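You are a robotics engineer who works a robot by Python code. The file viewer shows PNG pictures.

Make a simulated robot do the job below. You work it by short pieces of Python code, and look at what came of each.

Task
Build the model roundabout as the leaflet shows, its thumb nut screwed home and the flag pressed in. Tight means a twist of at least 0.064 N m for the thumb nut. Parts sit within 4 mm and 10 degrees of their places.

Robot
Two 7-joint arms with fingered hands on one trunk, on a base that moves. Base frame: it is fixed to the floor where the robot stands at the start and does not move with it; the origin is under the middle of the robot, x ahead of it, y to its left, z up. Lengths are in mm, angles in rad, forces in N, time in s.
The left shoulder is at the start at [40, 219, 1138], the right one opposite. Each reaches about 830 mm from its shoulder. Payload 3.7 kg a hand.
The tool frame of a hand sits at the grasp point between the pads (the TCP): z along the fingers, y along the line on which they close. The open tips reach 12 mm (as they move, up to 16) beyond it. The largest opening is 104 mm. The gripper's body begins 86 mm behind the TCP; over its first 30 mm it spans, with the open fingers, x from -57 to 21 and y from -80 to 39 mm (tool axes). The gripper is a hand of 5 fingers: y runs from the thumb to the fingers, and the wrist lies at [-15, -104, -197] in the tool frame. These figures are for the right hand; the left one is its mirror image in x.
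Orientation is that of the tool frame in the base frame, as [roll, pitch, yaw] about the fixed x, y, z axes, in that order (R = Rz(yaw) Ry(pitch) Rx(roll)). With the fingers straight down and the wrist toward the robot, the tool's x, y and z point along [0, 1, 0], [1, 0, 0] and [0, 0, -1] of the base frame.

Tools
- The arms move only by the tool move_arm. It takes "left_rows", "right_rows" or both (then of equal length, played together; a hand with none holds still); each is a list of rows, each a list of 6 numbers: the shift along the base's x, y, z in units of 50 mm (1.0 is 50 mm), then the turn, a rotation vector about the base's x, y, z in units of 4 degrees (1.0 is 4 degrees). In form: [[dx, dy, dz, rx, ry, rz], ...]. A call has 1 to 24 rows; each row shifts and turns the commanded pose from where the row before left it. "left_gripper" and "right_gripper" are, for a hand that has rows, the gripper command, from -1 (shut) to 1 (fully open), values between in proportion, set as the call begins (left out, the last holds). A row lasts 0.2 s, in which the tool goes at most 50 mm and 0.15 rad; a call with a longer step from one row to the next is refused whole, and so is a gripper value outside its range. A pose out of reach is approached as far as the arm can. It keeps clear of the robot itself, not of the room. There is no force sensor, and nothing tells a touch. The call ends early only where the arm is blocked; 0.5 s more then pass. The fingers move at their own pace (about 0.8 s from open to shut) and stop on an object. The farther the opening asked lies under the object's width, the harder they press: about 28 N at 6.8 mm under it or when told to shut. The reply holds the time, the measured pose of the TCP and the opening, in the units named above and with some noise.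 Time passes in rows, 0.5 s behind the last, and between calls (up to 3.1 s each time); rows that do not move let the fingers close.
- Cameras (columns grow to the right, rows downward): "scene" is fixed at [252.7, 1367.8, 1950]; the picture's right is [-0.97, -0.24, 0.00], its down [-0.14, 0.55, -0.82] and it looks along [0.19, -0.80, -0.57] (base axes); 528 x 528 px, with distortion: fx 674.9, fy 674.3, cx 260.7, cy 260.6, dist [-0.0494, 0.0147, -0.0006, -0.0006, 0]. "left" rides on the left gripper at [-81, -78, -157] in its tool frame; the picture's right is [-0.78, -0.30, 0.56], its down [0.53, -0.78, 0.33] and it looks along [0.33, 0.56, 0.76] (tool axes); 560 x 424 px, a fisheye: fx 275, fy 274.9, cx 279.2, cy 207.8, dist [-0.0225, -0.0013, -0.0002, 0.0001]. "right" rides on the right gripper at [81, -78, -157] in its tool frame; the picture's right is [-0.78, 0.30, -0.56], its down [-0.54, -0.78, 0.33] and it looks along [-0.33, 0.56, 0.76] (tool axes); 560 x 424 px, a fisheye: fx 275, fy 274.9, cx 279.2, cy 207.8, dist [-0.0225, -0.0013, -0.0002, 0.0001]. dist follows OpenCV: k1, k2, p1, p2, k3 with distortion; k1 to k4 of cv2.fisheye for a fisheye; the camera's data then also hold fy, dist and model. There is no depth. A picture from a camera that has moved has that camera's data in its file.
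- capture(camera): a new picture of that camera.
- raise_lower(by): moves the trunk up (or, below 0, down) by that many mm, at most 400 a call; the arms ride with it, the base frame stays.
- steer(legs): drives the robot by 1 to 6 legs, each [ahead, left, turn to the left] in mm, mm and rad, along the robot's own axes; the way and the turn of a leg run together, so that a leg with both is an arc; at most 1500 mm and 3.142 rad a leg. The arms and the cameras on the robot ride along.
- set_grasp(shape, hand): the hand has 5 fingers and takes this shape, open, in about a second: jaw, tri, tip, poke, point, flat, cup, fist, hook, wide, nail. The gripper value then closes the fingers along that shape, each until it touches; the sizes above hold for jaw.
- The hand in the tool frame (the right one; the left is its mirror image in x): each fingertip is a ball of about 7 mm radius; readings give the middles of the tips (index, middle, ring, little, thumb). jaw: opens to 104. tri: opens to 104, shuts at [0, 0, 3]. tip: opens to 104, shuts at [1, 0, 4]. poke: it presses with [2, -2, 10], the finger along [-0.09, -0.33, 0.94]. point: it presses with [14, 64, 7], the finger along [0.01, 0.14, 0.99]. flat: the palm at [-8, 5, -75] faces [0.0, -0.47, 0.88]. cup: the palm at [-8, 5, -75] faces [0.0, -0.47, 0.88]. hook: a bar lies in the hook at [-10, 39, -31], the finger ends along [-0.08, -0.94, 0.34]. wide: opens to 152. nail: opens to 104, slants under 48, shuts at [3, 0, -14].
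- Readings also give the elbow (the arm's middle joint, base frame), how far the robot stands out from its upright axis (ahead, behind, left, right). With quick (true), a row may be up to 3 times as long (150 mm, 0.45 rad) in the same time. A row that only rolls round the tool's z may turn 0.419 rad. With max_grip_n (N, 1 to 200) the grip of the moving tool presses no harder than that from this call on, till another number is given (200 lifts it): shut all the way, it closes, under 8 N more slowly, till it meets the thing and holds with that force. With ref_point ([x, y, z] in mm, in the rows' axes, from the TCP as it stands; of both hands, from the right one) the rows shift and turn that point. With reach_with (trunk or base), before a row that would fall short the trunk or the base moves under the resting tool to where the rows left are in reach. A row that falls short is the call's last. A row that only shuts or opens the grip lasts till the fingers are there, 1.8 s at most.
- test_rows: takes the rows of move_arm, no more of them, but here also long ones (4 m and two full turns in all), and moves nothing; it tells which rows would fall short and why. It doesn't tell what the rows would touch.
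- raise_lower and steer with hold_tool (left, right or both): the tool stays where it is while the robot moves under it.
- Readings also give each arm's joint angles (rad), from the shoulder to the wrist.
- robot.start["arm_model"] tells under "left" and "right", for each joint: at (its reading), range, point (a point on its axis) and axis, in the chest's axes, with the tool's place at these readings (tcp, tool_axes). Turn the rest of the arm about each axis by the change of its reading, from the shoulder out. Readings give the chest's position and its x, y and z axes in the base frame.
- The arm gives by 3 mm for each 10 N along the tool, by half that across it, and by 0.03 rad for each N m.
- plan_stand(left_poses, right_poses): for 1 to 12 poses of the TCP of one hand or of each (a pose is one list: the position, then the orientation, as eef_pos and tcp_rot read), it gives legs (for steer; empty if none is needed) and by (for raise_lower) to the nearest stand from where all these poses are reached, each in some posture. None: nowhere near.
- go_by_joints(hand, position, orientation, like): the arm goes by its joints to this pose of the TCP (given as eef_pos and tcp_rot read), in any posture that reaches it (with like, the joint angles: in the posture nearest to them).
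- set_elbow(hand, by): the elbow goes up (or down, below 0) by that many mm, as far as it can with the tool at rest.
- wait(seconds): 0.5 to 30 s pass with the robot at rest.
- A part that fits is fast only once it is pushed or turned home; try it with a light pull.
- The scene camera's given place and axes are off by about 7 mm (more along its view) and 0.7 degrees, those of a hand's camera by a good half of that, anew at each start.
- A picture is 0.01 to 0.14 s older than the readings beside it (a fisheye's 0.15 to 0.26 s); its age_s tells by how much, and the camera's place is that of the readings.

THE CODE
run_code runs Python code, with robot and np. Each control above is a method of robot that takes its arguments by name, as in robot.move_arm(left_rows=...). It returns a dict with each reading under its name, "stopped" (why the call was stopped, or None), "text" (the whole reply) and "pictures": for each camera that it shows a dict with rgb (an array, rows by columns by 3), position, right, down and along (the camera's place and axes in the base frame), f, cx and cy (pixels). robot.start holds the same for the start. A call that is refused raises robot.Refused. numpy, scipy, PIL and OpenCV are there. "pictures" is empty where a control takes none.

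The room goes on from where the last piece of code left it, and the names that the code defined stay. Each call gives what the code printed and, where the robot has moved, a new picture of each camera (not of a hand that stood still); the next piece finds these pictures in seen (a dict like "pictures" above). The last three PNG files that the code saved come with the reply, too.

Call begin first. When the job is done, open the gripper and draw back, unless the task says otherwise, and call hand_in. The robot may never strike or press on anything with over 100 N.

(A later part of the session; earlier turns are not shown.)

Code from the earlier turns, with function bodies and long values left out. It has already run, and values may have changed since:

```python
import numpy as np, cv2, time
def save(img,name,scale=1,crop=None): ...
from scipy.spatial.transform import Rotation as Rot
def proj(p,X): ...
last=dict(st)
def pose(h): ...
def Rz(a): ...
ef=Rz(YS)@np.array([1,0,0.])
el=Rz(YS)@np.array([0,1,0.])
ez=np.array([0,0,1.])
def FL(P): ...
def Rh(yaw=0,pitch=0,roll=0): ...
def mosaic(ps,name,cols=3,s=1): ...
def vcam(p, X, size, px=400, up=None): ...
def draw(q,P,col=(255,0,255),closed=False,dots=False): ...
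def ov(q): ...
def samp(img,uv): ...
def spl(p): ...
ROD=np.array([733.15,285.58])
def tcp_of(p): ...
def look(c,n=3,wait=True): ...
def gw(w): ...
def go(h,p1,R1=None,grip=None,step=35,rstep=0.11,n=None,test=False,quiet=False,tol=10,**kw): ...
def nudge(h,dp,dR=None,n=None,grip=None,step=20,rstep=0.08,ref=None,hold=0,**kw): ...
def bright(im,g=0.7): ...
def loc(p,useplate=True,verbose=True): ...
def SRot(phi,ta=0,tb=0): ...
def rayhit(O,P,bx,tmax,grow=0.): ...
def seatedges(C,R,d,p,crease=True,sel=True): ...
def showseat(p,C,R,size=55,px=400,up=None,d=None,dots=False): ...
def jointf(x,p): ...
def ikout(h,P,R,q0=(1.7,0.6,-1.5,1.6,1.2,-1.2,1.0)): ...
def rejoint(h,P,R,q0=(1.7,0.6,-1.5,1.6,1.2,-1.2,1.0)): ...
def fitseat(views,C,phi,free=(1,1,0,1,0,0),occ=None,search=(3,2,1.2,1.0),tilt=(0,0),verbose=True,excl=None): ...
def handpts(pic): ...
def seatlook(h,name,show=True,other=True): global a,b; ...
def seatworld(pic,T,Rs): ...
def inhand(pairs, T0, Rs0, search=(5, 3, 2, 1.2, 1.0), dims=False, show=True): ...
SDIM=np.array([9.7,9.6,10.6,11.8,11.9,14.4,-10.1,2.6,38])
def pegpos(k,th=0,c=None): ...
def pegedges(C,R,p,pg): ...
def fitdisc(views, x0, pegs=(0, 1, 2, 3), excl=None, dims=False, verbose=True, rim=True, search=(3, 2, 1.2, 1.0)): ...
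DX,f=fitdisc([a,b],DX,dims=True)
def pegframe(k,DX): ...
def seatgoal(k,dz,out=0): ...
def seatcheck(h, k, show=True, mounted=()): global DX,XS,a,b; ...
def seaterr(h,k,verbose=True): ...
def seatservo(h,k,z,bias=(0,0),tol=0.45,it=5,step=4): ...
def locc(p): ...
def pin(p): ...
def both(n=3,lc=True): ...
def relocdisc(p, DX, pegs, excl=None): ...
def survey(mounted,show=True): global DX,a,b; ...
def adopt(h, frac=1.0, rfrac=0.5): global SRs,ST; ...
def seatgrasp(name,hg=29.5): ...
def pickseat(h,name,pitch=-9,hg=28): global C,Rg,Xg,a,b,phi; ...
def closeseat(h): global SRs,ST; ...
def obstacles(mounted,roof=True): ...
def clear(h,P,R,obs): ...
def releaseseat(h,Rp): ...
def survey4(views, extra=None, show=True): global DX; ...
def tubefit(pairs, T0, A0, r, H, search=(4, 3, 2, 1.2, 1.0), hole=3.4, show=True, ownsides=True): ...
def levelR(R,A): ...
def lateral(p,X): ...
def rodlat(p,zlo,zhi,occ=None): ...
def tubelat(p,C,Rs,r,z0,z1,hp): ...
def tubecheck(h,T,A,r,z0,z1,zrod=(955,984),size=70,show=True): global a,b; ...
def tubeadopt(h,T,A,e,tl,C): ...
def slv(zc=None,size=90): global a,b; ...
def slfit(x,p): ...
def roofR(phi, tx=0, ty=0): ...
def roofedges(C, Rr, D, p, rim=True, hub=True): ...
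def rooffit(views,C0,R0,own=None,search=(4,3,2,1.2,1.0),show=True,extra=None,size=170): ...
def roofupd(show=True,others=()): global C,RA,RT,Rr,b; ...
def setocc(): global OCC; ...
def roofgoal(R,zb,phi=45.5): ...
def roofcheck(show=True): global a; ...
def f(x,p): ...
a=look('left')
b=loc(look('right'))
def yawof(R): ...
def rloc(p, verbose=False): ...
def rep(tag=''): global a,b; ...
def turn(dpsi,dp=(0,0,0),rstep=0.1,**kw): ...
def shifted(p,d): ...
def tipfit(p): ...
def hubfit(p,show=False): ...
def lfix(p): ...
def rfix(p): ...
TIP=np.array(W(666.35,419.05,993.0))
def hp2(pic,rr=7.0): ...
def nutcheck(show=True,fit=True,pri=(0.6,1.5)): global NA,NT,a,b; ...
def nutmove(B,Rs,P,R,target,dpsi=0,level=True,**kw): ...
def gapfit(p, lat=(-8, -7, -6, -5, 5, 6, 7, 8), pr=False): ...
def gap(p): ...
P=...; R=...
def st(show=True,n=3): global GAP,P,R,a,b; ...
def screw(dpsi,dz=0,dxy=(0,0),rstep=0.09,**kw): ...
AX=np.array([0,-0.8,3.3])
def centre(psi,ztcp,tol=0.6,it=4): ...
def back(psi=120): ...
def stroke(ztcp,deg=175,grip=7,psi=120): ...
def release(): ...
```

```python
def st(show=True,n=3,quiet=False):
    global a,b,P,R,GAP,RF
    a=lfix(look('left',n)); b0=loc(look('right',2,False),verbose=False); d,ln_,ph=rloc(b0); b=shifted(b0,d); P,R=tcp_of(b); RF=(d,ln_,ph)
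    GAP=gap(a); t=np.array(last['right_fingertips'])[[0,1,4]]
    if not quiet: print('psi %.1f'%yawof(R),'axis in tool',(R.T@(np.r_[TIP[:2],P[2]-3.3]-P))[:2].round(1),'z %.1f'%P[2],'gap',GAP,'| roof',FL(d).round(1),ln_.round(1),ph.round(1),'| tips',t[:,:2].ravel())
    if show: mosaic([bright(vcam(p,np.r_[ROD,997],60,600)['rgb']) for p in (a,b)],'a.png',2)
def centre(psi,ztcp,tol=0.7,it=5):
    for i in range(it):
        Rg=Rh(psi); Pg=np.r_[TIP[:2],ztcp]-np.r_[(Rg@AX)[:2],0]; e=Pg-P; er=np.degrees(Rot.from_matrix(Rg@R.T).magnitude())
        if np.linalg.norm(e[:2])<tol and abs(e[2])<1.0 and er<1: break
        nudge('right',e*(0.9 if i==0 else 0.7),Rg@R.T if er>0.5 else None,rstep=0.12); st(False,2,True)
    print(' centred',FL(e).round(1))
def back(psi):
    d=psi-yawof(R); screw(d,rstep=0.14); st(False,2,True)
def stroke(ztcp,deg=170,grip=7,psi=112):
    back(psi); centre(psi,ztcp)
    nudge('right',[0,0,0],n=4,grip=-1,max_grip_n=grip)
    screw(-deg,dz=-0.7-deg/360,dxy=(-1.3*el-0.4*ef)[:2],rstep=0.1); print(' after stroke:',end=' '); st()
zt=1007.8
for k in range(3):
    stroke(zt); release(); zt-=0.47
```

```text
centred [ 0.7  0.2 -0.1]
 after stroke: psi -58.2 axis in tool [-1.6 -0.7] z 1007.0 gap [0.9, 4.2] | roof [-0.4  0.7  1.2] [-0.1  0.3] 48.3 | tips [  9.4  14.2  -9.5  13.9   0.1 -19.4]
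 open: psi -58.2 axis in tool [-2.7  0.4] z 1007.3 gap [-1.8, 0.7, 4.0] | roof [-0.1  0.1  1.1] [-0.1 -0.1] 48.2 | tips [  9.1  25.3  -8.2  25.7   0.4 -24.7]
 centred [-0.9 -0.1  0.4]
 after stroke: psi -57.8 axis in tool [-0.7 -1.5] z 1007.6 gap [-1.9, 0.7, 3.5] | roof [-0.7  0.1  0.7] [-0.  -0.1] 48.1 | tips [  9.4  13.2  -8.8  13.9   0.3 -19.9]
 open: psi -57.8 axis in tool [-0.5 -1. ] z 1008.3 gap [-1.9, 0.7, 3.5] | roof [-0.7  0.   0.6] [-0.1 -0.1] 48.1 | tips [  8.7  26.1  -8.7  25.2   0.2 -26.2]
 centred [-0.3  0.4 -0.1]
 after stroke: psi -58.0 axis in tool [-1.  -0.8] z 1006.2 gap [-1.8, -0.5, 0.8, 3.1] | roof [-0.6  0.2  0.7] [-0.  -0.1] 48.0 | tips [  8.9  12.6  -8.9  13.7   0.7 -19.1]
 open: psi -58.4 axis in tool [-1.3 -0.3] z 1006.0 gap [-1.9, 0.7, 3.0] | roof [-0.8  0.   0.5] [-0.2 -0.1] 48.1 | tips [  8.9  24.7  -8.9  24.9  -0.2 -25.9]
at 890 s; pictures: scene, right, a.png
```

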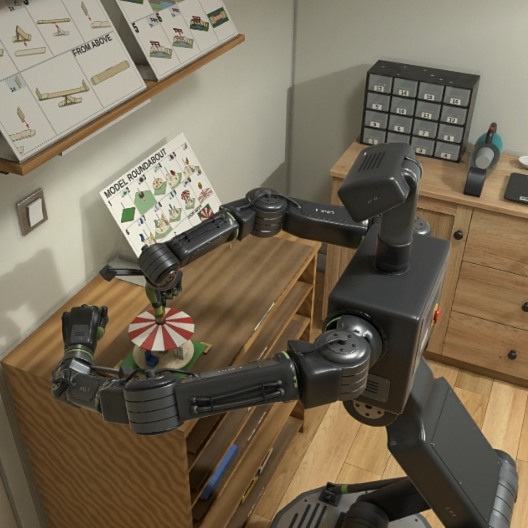

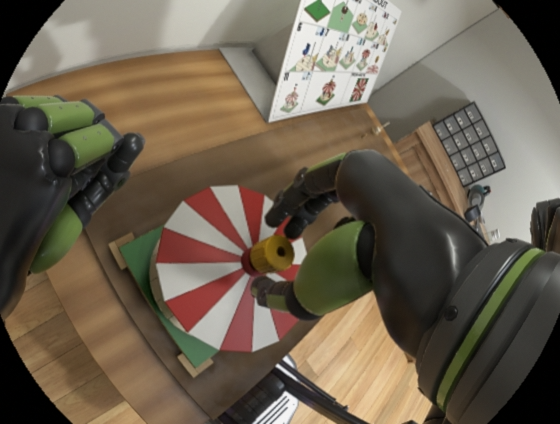

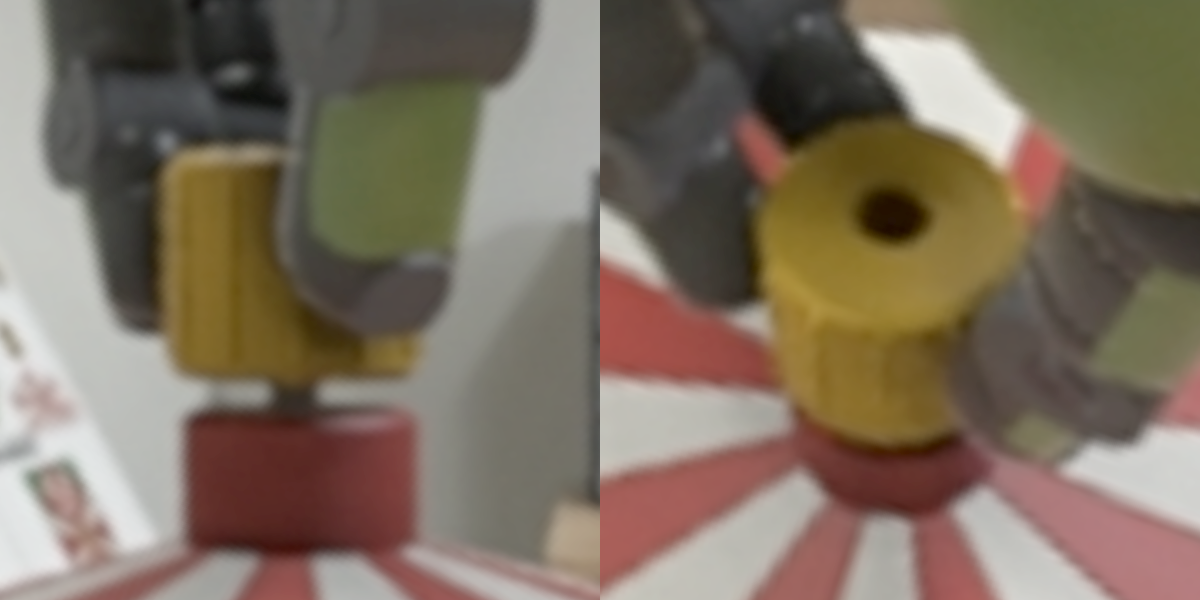

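```python
print(last['chest position'],last['trunk travel left (down, up)'],last['left_elbow'],last['right_elbow'])
for k in range(4):
    stroke(zt); release(); zt-=0.47
    print(last['chest position'],last['right_elbow'])
```

```text
[228.5, 302.8, 1146.9] [-387.0, 85.0] [586.3, 662.2, 1136.5] [532.8, 126.4, 1196.5]
 centred [ 0.1  0.8 -0.3]
 after stroke: psi -57.9 axis in tool [-1.7 -0. ] z 1005.8 gap [1.1, 3.0] | roof [0.7 1.2 2. ] [0.3 0.4] 48.1 | tips [  9.   14.6 -10.7  14.9   1.3 -17.6]
 open: psi -57.7 axis in tool [-3.3  0.3] z 1006.6 gap [0.7, 2.5] | roof [-0.1  0.2  1.2] [-0.  -0.1] 48.1 | tips [  8.3  24.8  -9.1  26.3   0.2 -25.8]
[228.2, 303.4, 1147.8] [532.8, 129.8, 1203.3]
 centred [-0.3 -0.3  0.4]
 after stroke: psi -58.2 axis in tool [-1.  -1.3] z 1005.8 gap [-1.8, 0.8, 2.3] | roof [-0.2  0.5  0.8] [0.  0.2] 48.2 | tips [  8.6  14.   -8.9  14.2  -1.1 -18.9]
 open: psi -58.1 axis in tool [-2.2 -0.9] z 1005.5 gap [0.7, 2.1] | roof [-0.2  0.1  0.8] [-0.1 -0.1] 48.1 | tips [  8.2  24.9  -9.1  24.7  -0.3 -26. ]
[230.9, 303.8, 1147.2] [532.3, 122.3, 1205.0]
 centred [-0.4  0.6  0.5]
 after stroke: psi -58.1 axis in tool [-0.4 -0.4] z 1005.1 gap [-1.6, -0.2, 1.0, 2.2] | roof [0.1 1.7 2.1] [0.1 0.6] 48.1 | tips [  8.1  15.2  -9.7  13.8   0.  -18.9]
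 open: psi -58.2 axis in tool [-2.   0.7] z 1006.6 gap [-1.9, -0.7, 0.6, 1.8] | roof [-0.1  0.1  1. ] [-0.  -0.2] 48.1 | tips [  7.8  25.   -8.8  24.8  -0.6 -25.9]
[228.0, 304.0, 1149.9] [534.5, 123.3, 1195.3]
 centred [-0.6  0.1  0. ]
 after stroke: psi -58.1 axis in tool [-2.6  0. ] z 1004.5 gap [-2.0, -0.9, 0.3, 1.5] | roof [-0.7 -0.9  1.1] [-0.1 -0.5] 48.3 | tips [  7.4  14.1  -8.1  16.2   1.2 -18.2]
 open: psi -58.2 axis in tool [-2.2 -0.7] z 1004.9 gap [-2.0, -0.8, 0.4, 1.6, 2.4] | roof [-0.7 -0.3  0.9] [-0.1 -0.1] 48.3 | tips [  8.5  24.6  -8.2  25.    0.1 -26.1]
[228.2, 302.9, 1149.1] [532.8, 123.9, 1202.6]
at 966 s; pictures: scene, a.png
```

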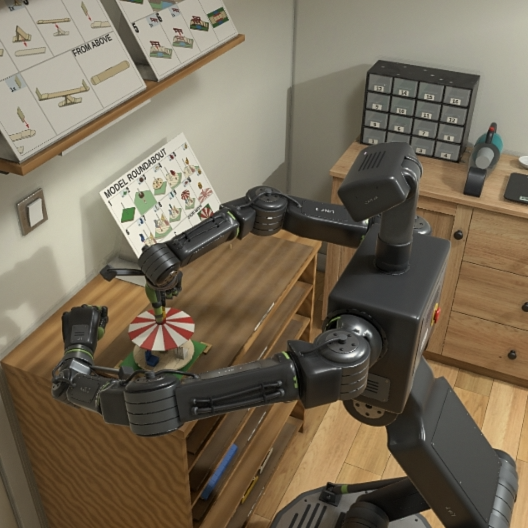

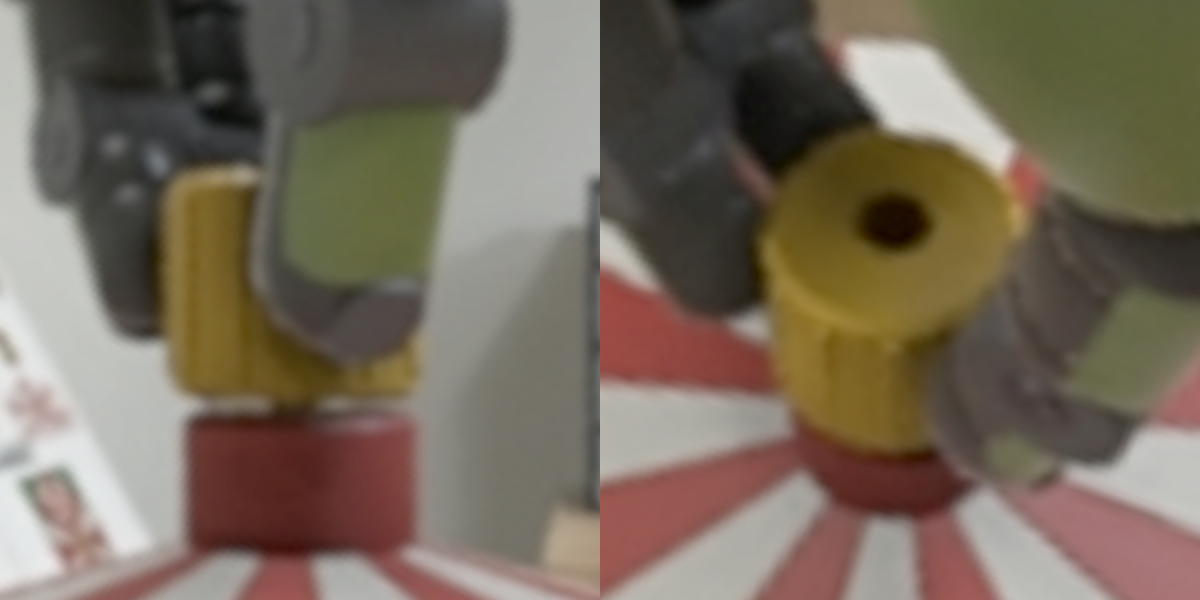

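```python
a=lfix(look('left',4))
q=vcam(a,np.r_[ROD,915],150,900); q['rgb']=bright(q['rgb'])
for j in range(4):
    C_,Rs_=pegframe(j,DX); P_,T_,s=seatedges(C_,SRot(DX[3]+90*j),SDIM,a); draw(q,P_[s],(0,255,255),dots=True)
save(ov(q),'a.png'); print(DX)
```

```text
[732.55 285.73 887.96   1.58   0.     0.    47.59   4.19   8.74   1.34  69.53   4.83]
at 966 s; pictures: scene, a.png
```

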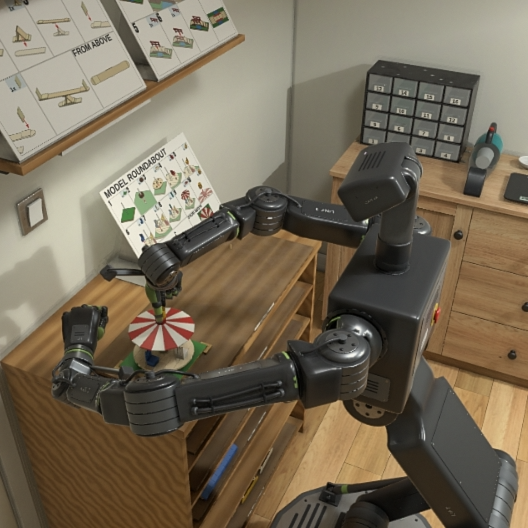

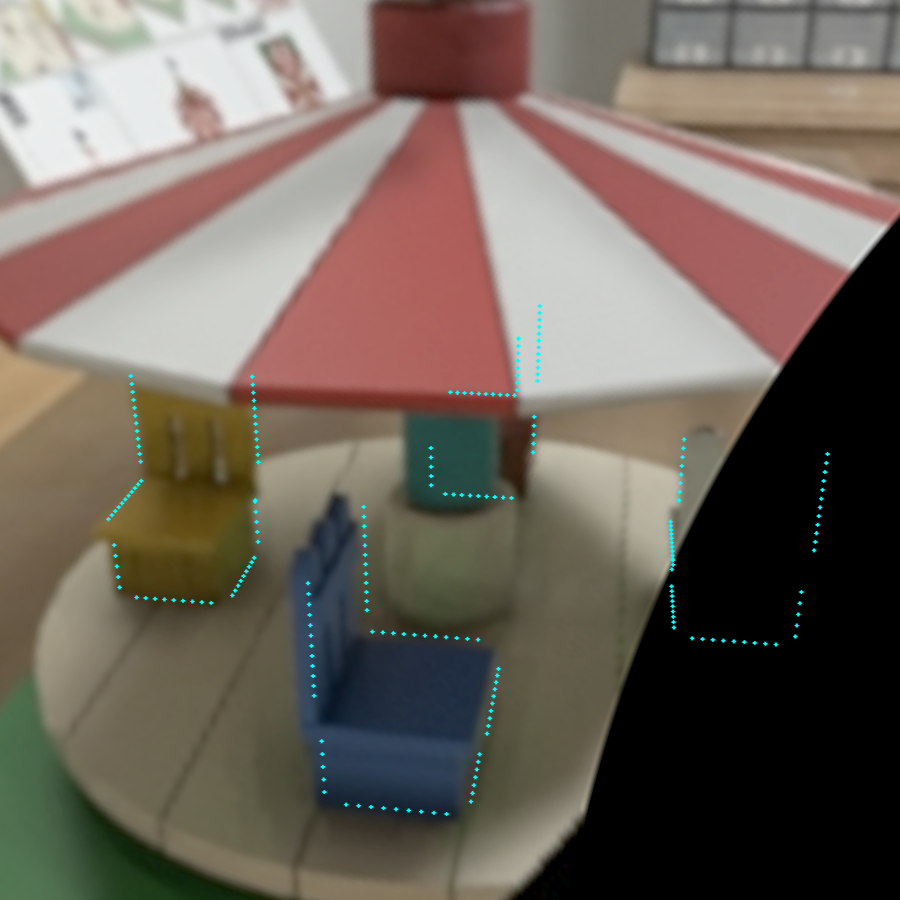

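```python
def nuttop(p,lat=(-4,-3,-2,-1,0,1,2,3,4)):
    C0=np.r_[ROD,985.7]; u=lateral(p,C0); zs=np.arange(17,29,0.1)
    Pts=C0+np.array(lat)[:,None,None]*u+zs[None,:,None]*ez
    c=samp(spl(p),proj(p,Pts.reshape(-1,3)).reshape(len(lat),len(zs),2)).mean(0)
    y=(c[:,0]+c[:,1])/2-c[:,2]; y0=np.median(y[:15]); y1=np.median(y[-15:]); m=(y0+y1)/2
    i=np.where(y>m)[0][-1]; return round(float(zs[i]+0.1*(y[i]-m)/(y[i]-y[min(i+1,len(y)-1)]+1e-9)),2)
def back2(psi,mid=10):
    screw(mid-yawof(R),rstep=0.14); st(True,4,True); print(' NUT TOP',nuttop(a),'roof phi',RF[2].round(1))
    back(psi)
def stroke(ztcp,parts=(170,),grip=7,psi=112):
    back2(psi); centre(psi,ztcp)
    nudge('right',[0,0,0],n=4,grip=-1,max_grip_n=grip)
    for deg in parts:
        screw(-deg,dz=-0.7*deg/170-deg/360,dxy=(-1.7*el-0.7*ef)[:2]*deg/170,rstep=0.1); print(' turned:',end=' '); st()
stroke(zt,(85,85)); release(); zt-=0.47
stroke(zt,(57,57,56)); release(); zt-=0.47
```

```text
NUT TOP 23.79 roof phi 48.3
 centred [ 0.3 -0.2  0.2]
 turned: psi 27.3 axis in tool [ 1.4 -1.6] z 1005.2 gap [-1.9, -0.6, 0.6, 1.6, 2.5] | roof [ 0.3  0.1 -0.1] [0.3 0.1] 48.1 | tips [  9.7  14.5  -8.3  12.5   0.4 -18.6]
 turned: psi -58.2 axis in tool [ 4.1 -2. ] z 1003.8 gap [0.4, 1.8] | roof [1.9 0.4 1.8] [ 0.8 -0.3] 48.3 | tips [  9.   15.1  -9.3  10.2  -1.9 -17.8]
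 open: psi -58.1 axis in tool [ 1.  -2.8] z 1004.5 gap [-1.9, -0.6, 0.5, 1.6, 2.5] | roof [-0.1  0.2  0.7] [-0.2 -0.1] 48.4 | tips [  9.2  25.1  -9.4  24.6   0.5 -27. ]
 NUT TOP 23.94 roof phi 48.2
 centred [ 0.1 -0.1  0.2]
 turned: psi 55.4 axis in tool [ 1.1 -1.9] z 1003.2 gap [0.3, 1.6] | roof [ 0.3  0.5 -0. ] [-0.1  0.1] 47.9 | tips [ 10.2  12.1  -9.   12.    0.1 -19.5]
 turned: psi -1.9 axis in tool [-2.8 -1.7] z 1001.9 gap [2.7, 4.5] | roof [ 0.1 -3.8  2.7] [ 0.1 -1.8] 48.0 | tips [  8.7  10.8  -8.2  13.8   1.1 -20.5]
 turned: psi -57.8 axis in tool [-4.2 -2.2] z 999.8 gap [3.2, 5.1] | roof [-1.3 -5.   4.6] [-0.  -2.9] 48.1 | tips [  8.9  10.7  -9.1  14.9   0.2 -19.2]
 open: psi -57.7 axis in tool [-1.2 -6.7] z 1002.7 gap [-2.0, -0.8, 0.4, 1.6] | roof [-0.7 -0.4  1. ] [-0.1 -0.2] 48.3 | tips [  8.6  25.3  -8.5  25.2  -0.2 -27.3]
at 1008 s; pictures: scene, right, a.png
```

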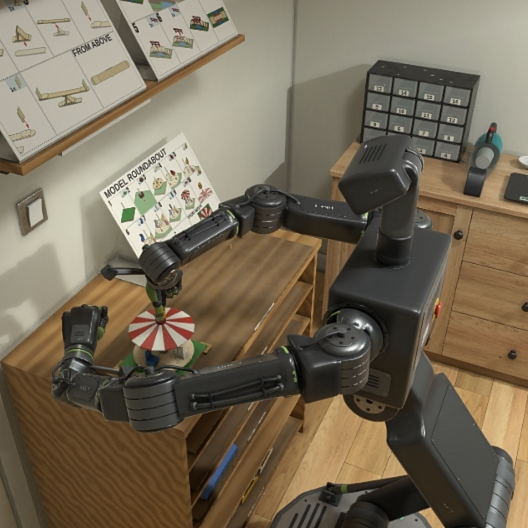

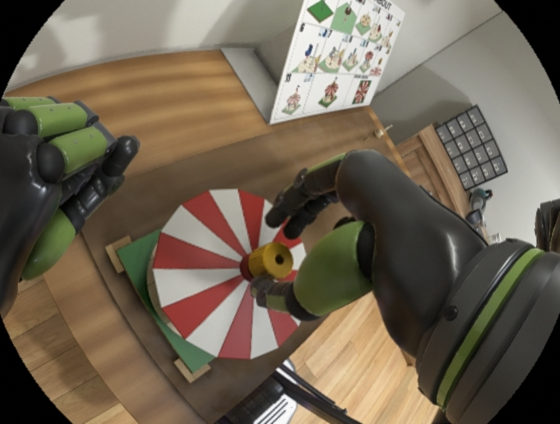

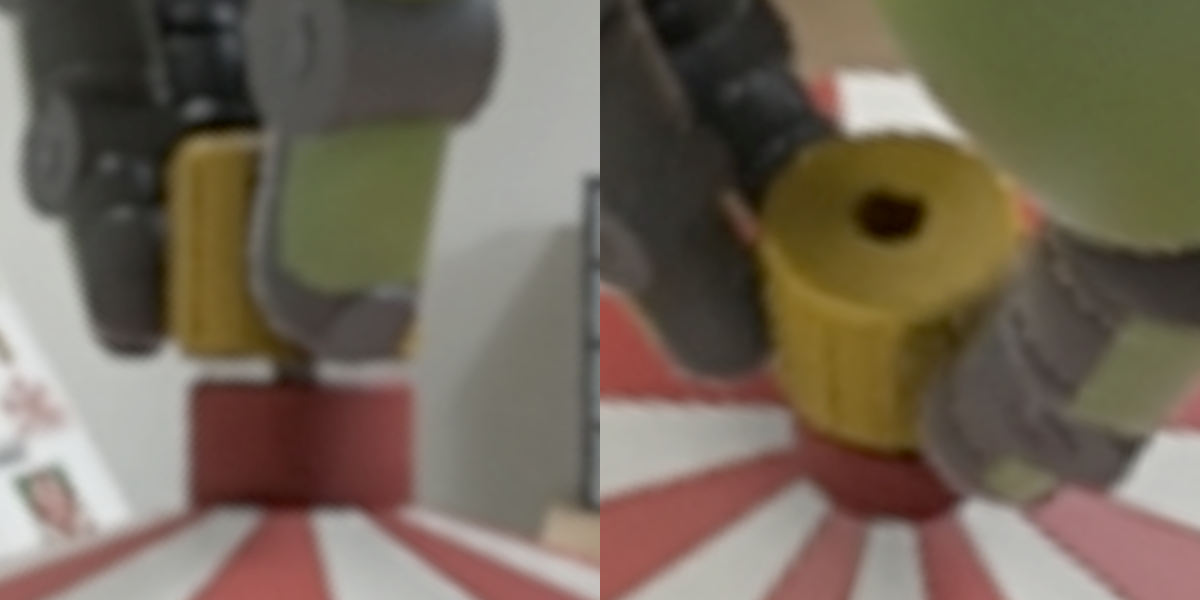

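```python
centre(-58,1005,tol=1.5,it=2)
nudge('right',40*ez,step=10)
go('right',np.r_[ROD,1050],Rh(35))
a0=look('left',5); a=lfix(a0); b=loc(look('right',4))
print(rloc(b),nuttop(a),gap(a))
q=vcam(a,np.r_[ROD,915],150,700); q['rgb']=bright(q['rgb'])
for j in range(4):
    C_,Rs_=pegframe(j,DX); P_,T_,s=seatedges(C_,SRot(DX[3]+90*j),SDIM,a); draw(q,P_[s],(0,255,255),dots=True)
mosaic([ov(q),bright(vcam(a,np.r_[ROD,992],50,700)['rgb']),bright(vcam(b,np.r_[ROD,900],260,700)['rgb'])],'a.png',3)
```

```text
centred [-1.4  1.2  1.1]
right at [ 666.4  417.9 1051. ] err [ 0.2 -1.3  1. ] rot err [ 0.3  0.1 -0.3] w 36.1
  loc right lm 9 edge 31 d [-0.27  0.13 -0.29] [0.   0.01 0.02] -0.43 mad 0.04
(array([ 0.14, -0.14, -0.08]), array([0.18, 0.1 ]), np.float64(48.27204023506523)) 24.33 [-1.9, -0.7, 0.5, 1.5, 2.4]
at 1016 s; pictures: scene, right
```

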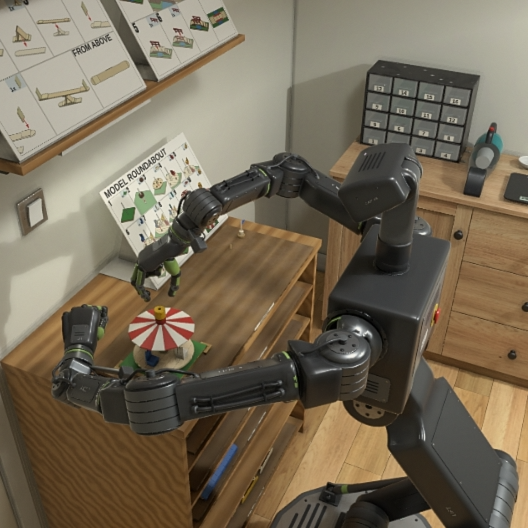

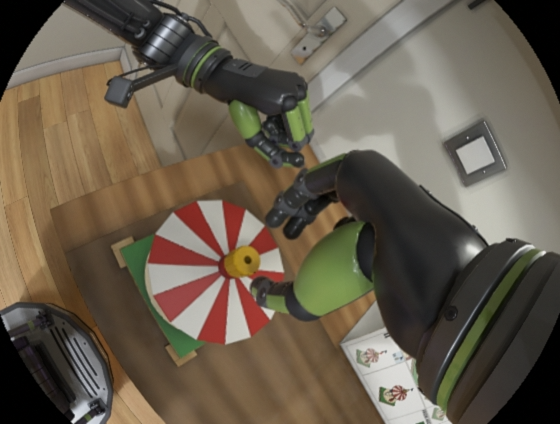

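```python
mosaic([ov(q),bright(vcam(a,np.r_[ROD,992],50,700)['rgb'])],'a.png',2); save(bright(vcam(b,np.r_[ROD,900],260,800)['rgb']),'b.png')
```

```text
at 1016 s; pictures: a.png, b.png
```

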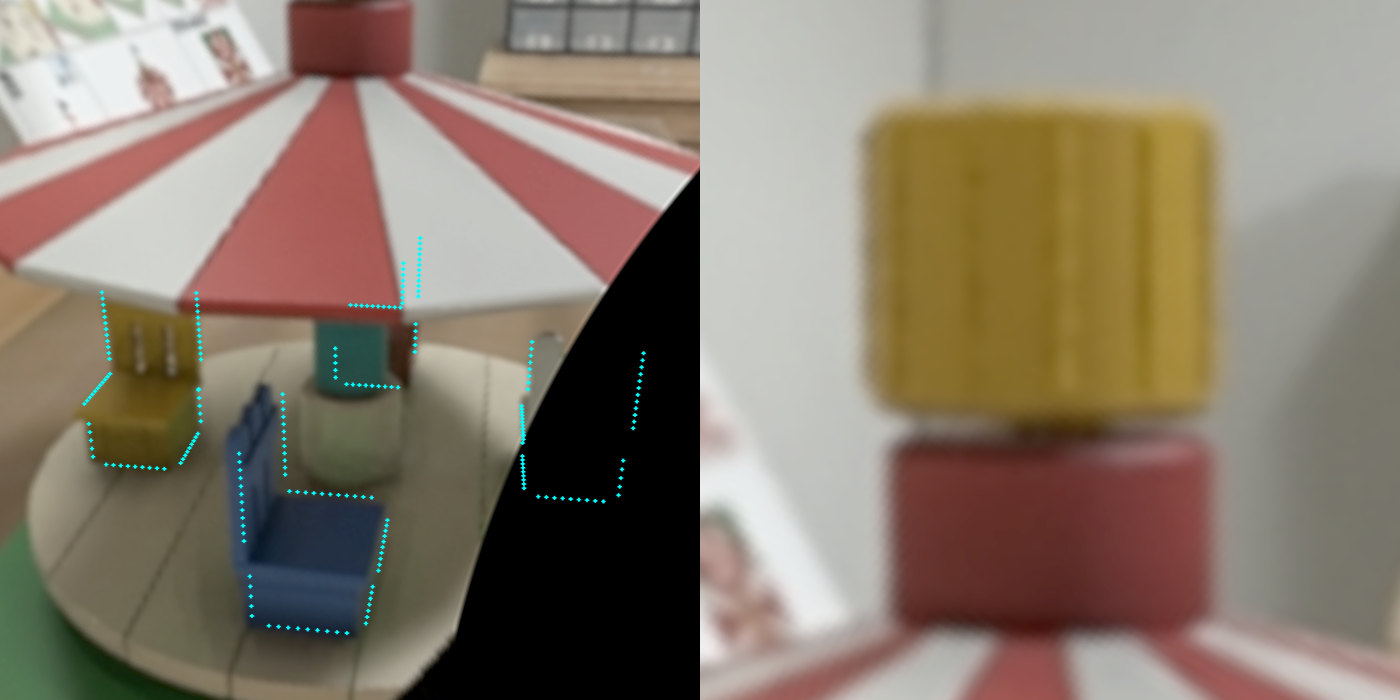

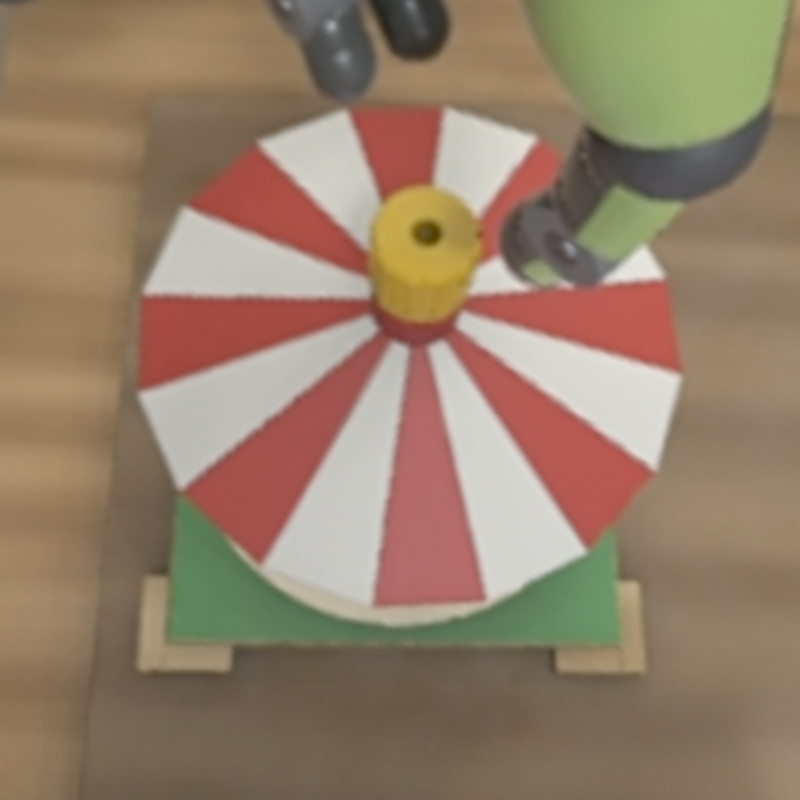

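```python
def unroll(p,z0=990,z1=1006,az=np.arange(-80,80,0.5),c=None):
    c=TIP[:2] if c is None else c
    d=p['position'][:2]-c; a0_=np.arctan2(d[1],d[0]); an=a0_+np.radians(az); zs=np.arange(z1,z0,-0.1)
    Pts=np.stack([c[0]+12.3*np.cos(an)[None,:]+0*zs[:,None],c[1]+12.3*np.sin(an)[None,:]+0*zs[:,None],zs[:,None]+0*an[None,:]],-1)
    im=samp(spl(p),proj(p,Pts.reshape(-1,3)).reshape(len(zs),len(an),2)); return im
def ushow(ims,name='b.png'):
    out=[]
    for im in ims:
        g=im[...,:2].mean(2); g=g/cv2.GaussianBlur(g,(0,0),14); g=cv2.GaussianBlur(g,(0,0),sigmaX=0.5,sigmaY=10)
        out.append(cv2.resize(np.clip(128+(g-1)*900,0,255).astype(np.uint8),None,fx=3,fy=0.8)); out.append(np.zeros((4,out[-1].shape[1]),np.uint8))
    save(np.repeat(np.vstack(out)[...,None],3,2),name)
st(False,2,True)
go('right',np.r_[TIP[:2],1004.5]-np.r_[(Rh(25)@AX)[:2],0],Rh(25),step=10); st(False,2,True)
centre(25,1004.5,tol=0.45,it=7)
st(False,5); UN=[unroll(a)]
nudge('right',[0,0,0],n=5,grip=-1,max_grip_n=12)
st(False,5); UN.append(unroll(a))
for i in range(2):
    nudge('right',[0,0,0],Rz(-10),rstep=0.04); st(True,5); UN.append(unroll(a))
ushow(UN)
```

```text
right at [ 667.4  417.4 1005.2] err [-0.  -2.   0.7] rot err [-0.2  0.3  0.2] w 36.1
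 centred [0.1 0.2 0.4]
psi 25.2 axis in tool [ 0.1 -0.6] z 1004.1 gap [-2.0, -0.6, 0.4, 1.5, 2.4] | roof [ 0.3 -0.2 -0.4] [ 0.3 -0.1] 48.3 | tips [  8.6  25.3  -8.5  25.2  -0.3 -25.4]
psi 25.2 axis in tool [ 0.1 -1. ] z 1004.1 gap [-1.9, -0.7, 0.4, 1.5, 2.4] | roof [ 0.3 -0.2 -0.4] [ 0.3 -0. ] 48.3 | tips [ 10.1  13.6  -7.6  13.9   0.1 -19.4]
psi 15.4 axis in tool [-1.1 -0.5] z 1004.0 gap [-0.9, 0.4, 1.5, 2.4] | roof [ 0.1 -0.3  0.8] [0. 0.] 48.3 | tips [  9.   13.2  -8.8  14.3  -1.8 -18.1]
psi 5.3 axis in tool [-1.9 -0.6] z 1003.8 gap [-1.7, -0.1, 1.4] | roof [-0.2 -1.2  1.3] [ 0.  -0.5] 48.3 | tips [  9.7  11.6  -8.8  14.3   2.5 -18.2]
at 1027 s; pictures: scene, right, a.png, b.png
```

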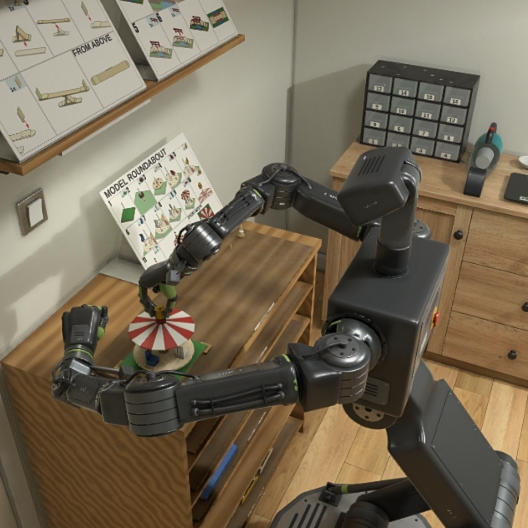

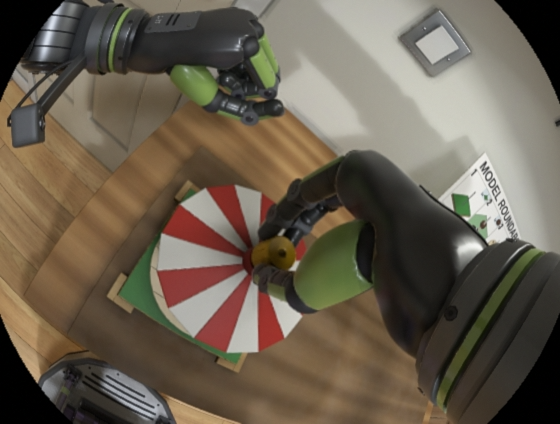

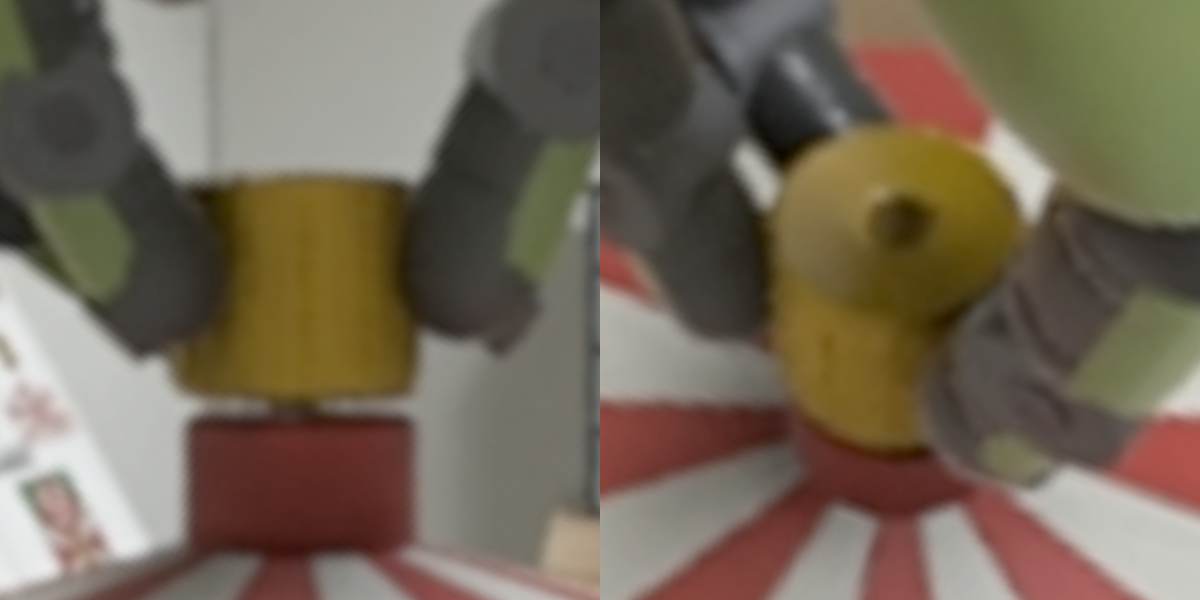

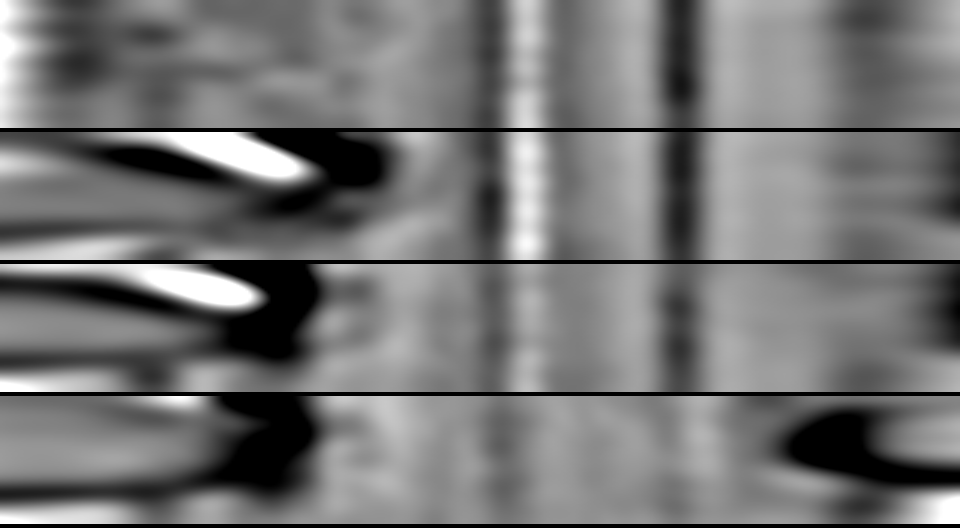

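```python
def yawm(n=6):
    p=loc(look('right',n),verbose=False); P_,R_=tcp_of(p); d,l_,ph=rloc(p)
    return round(yawof(R_),3),round(yawof(R_)-ph,3),round(yawof(pose('right')[1]),3),FL(P_-np.r_[ROD,0]).round(2)
nudge('right',0.4*ef+0.9*el,Rz(-15),rstep=0.04)
y1=yawm(4); st(True,4); UN.append(unroll(a)); y1b=yawm(4)
nudge('right',[0,0,0],n=3,grip=gw(34))
y2=yawm(); st(False,4); UN.append(unroll(a)); print(y1,y1b,y2,sep='\n'); ushow(UN)
```

```text
psi -9.9 axis in tool [-5.1 -0.7] z 1003.3 gap [2.4, 4.1] | roof [-0.2 -3.8  2.9] [ 0.2 -1.9] 48.2 | tips [  9.4   8.4 -10.   14.7   3.3 -17.2]
psi -9.9 axis in tool [-0.7 -0.1] z 1004.2 gap [-1.6, 0.0, 1.5, 2.4] | roof [-0.1 -0.5  0.2] [ 0.2 -0.2] 48.2 | tips [  9.6  25.1  -9.4  26.1  -0.4 -26.2]
(np.float64(-9.896), np.float64(-58.106), np.float64(-9.829), array([   1.85,    1.13, 1006.12]))
(np.float64(-9.994), np.float64(-58.142), np.float64(-9.944), array([   1.9 ,    1.12, 1006.22]))
(np.float64(-9.901), np.float64(-58.145), np.float64(-9.83), array([   0.59,    0.18, 1004.39]))
at 1033 s; pictures: scene, right, a.png, b.png
```

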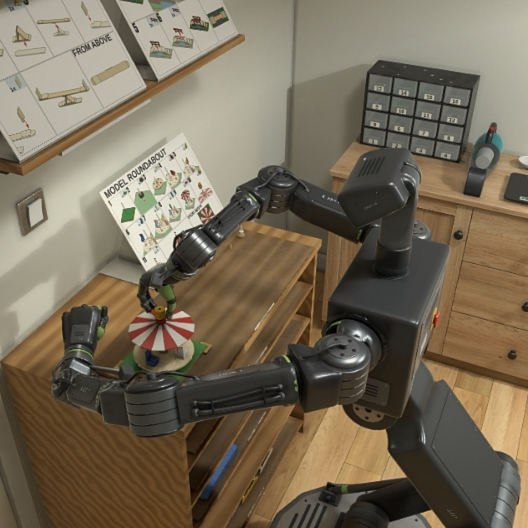

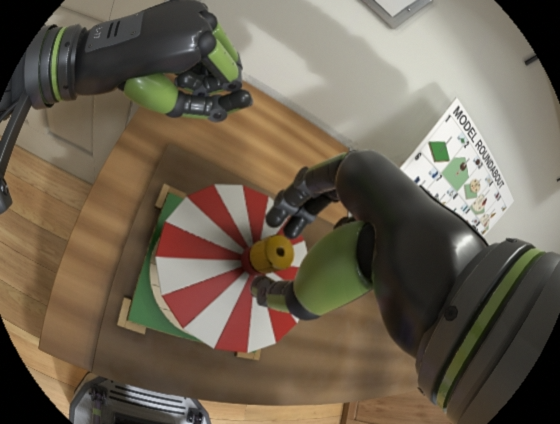

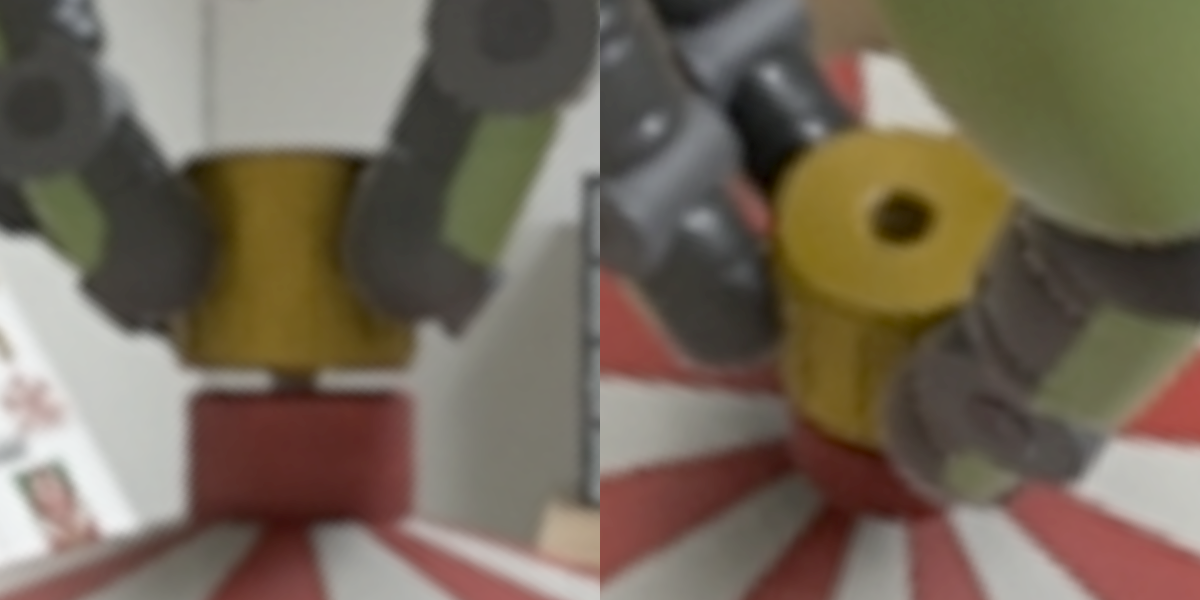

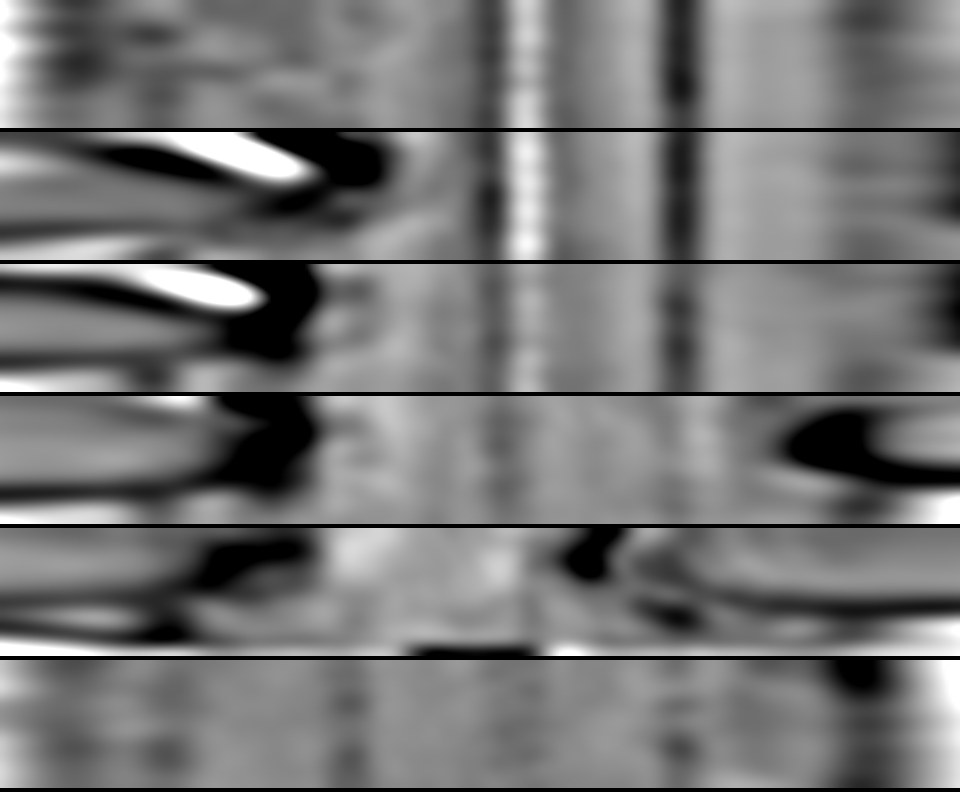

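```python
def zmeas(n=3):
    p=loc(look('right',n),verbose=False); P_,R_=tcp_of(p); return P_[2]
st(False,2,True); centre(10,1007.5,tol=0.5,it=7)
z0=zmeas(); 
nudge('right',[0,0,0],n=5,grip=-1,max_grip_n=7); print('closed',round(zmeas()-z0,2),last['right_fingertips'])
cmd=0
for i in range(4):
    nudge('right',-1.5*ez,n=2); cmd+=1.5; z=zmeas(2); t=np.array(last['right_fingertips'])[[0,1,4]]
    print('cmd',cmd,'moved',round(z0-z,2),'force N',round((cmd-(z0-z))/0.3,1),'tips z',t[:,2])
st(True); zc=zmeas()
nudge('right',[0,0,0],n=3,grip=gw(34)); zo=zmeas(); print('spring-back',round(zc-zo,2),'N',round((zc-zo)/0.3,1))
```

```text
centred [0.1 0.3 1. ]
closed -0.13 [[9.2, 13.9, 3.9], [-9.0, 13.0, 3.5], [-24.4, -5.8, -63.3], [-36.7, -6.4, -68.4], [0.4, -19.1, 2.7]]
cmd 1.5 moved 0.21 force N 4.3 tips z [3.9 3.5 3.3]
cmd 3.0 moved 0.63 force N 7.9 tips z [3.9 3.9 3.3]
cmd 4.5 moved 0.43 force N 13.6 tips z [3.9 3.9 3.3]
cmd 6.0 moved 0.72 force N 17.6 tips z [3.9 3.9 3.3]
psi 10.1 axis in tool [ 0.4 -1.4] z 1005.4 gap [0.3, 1.5, 2.4] | roof [ 0.2 -0.1  0.6] [0.1 0.1] 48.3 | tips [  9.2  13.9  -9.2  11.5   0.2 -20.2]
spring-back 3.31 N 11.0
at 1047 s; pictures: scene, right, a.png
```

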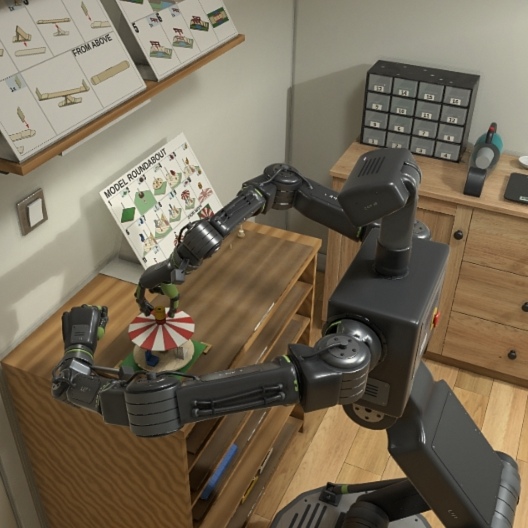

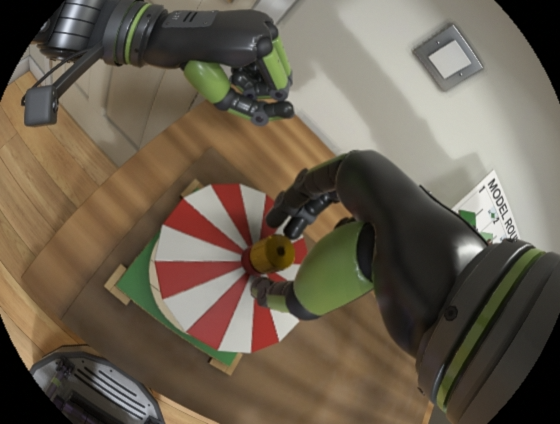

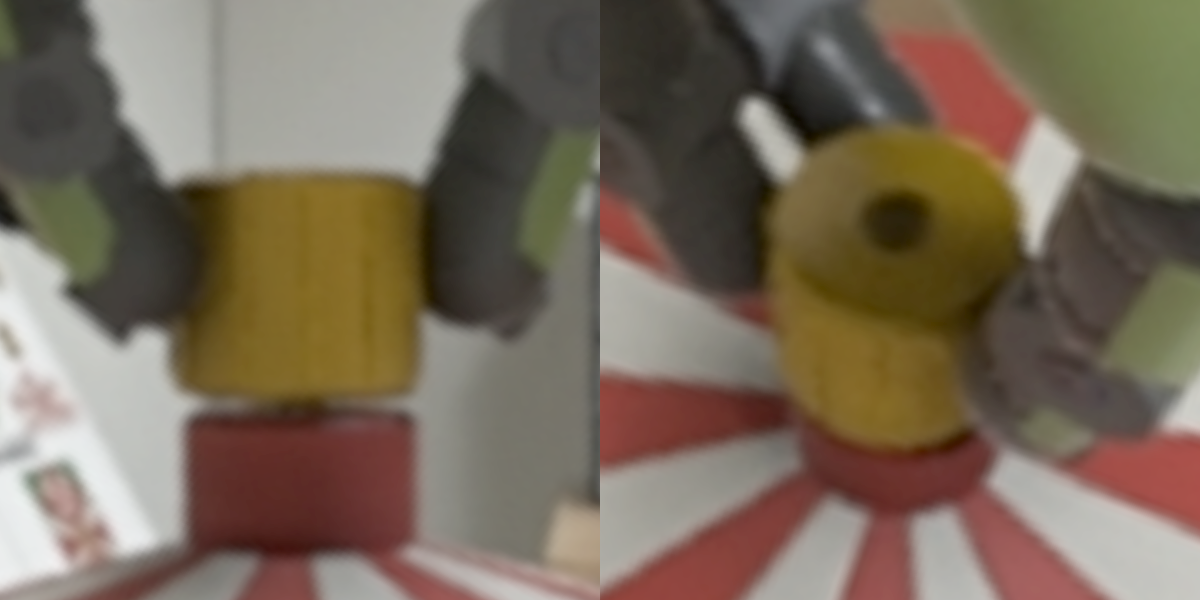

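```python
st(False,2,True); centre(28,1005.5,tol=0.5,it=7)
st(False,4); UN=[unroll(a)]; y0=yawm(5); print('open',y0)
nudge('right',[0,0,0],n=5,grip=-1,max_grip_n=16)
nudge('right',-2.8*ez,n=2); y1=yawm(4); print('pressed',y1); st(False,2)
tw=0
for i in range(3):
    nudge('right',[0,0,0],Rz(-6),rstep=0.035); tw+=6; y=yawm(3); st(True,3); UN.append(unroll(a)); print('   twist',tw,'lag deg',round(y[0]-y1[0]+tw,2),round(y[2]-y1[2]+tw,2),y[3])
    if np.abs(RF[1]).max()>0.9: break
ushow(UN)
```

```text
centred [0.2 0.1 0.5]
psi 27.9 axis in tool [ 0.  -0.6] z 1005.0 gap [-1.9, -0.8, 0.4, 1.5, 2.4] | roof [ 0.2 -0.1 -0.1] [ 0.1 -0.1] 48.3 | tips [  7.8  25.3  -9.4  25.3   0.2 -26.7]
open (np.float64(27.942), np.float64(-20.357), np.float64(27.986), array([   1.13,    0.12, 1004.84]))
pressed (np.float64(27.913), np.float64(-20.386), np.float64(27.985), array([   0.99,    0.61, 1004.74]))
psi 27.9 axis in tool [-0.4 -0.6] z 1004.6 gap [-1.9, -0.7, 0.4, 1.5, 2.4] | roof [ 0. -0.  0.] [-0.  0.] 48.4 | tips [  9.4  12.9  -9.6  11.9  -0.7 -17.6]
psi 22.2 axis in tool [-1.2 -0.1] z 1004.6 gap [-1.9, -0.7, 0.4, 1.5, 2.4] | roof [0.1 0.1 0.3] [0.  0.1] 48.3 | tips [  9.4  12.9 -10.3  14.7  -2.3 -16.8]
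   twist 6 lag deg 0.27 0.16 [   0.09    1.39 1004.76]
psi 16.3 axis in tool [-1.3  0.1] z 1004.6 gap [-1.9, -0.7, 0.4, 1.6, 2.5] | roof [0.4 0.1 0.5] [0.2 0.1] 48.2 | tips [  9.4  12.6  -9.7  14.2  -2.6 -17.6]
   twist 12 lag deg 0.4 0.37 [   0.33    1.27 1005.06]
psi 10.0 axis in tool [-8.6 -5.1] z 1000.1 gap [5.2, 7.2, 9.1] | roof [-2.6 -6.1  5.4] [-1.4 -2.8] 48.2 | tips [ 7.4  3.6 -9.9 11.2 10.1 -2.7]
   twist 18 lag deg 0.12 0.01 [   1.08    3.25 1005.22]
at 1063 s; pictures: scene, right, a.png, b.png
```

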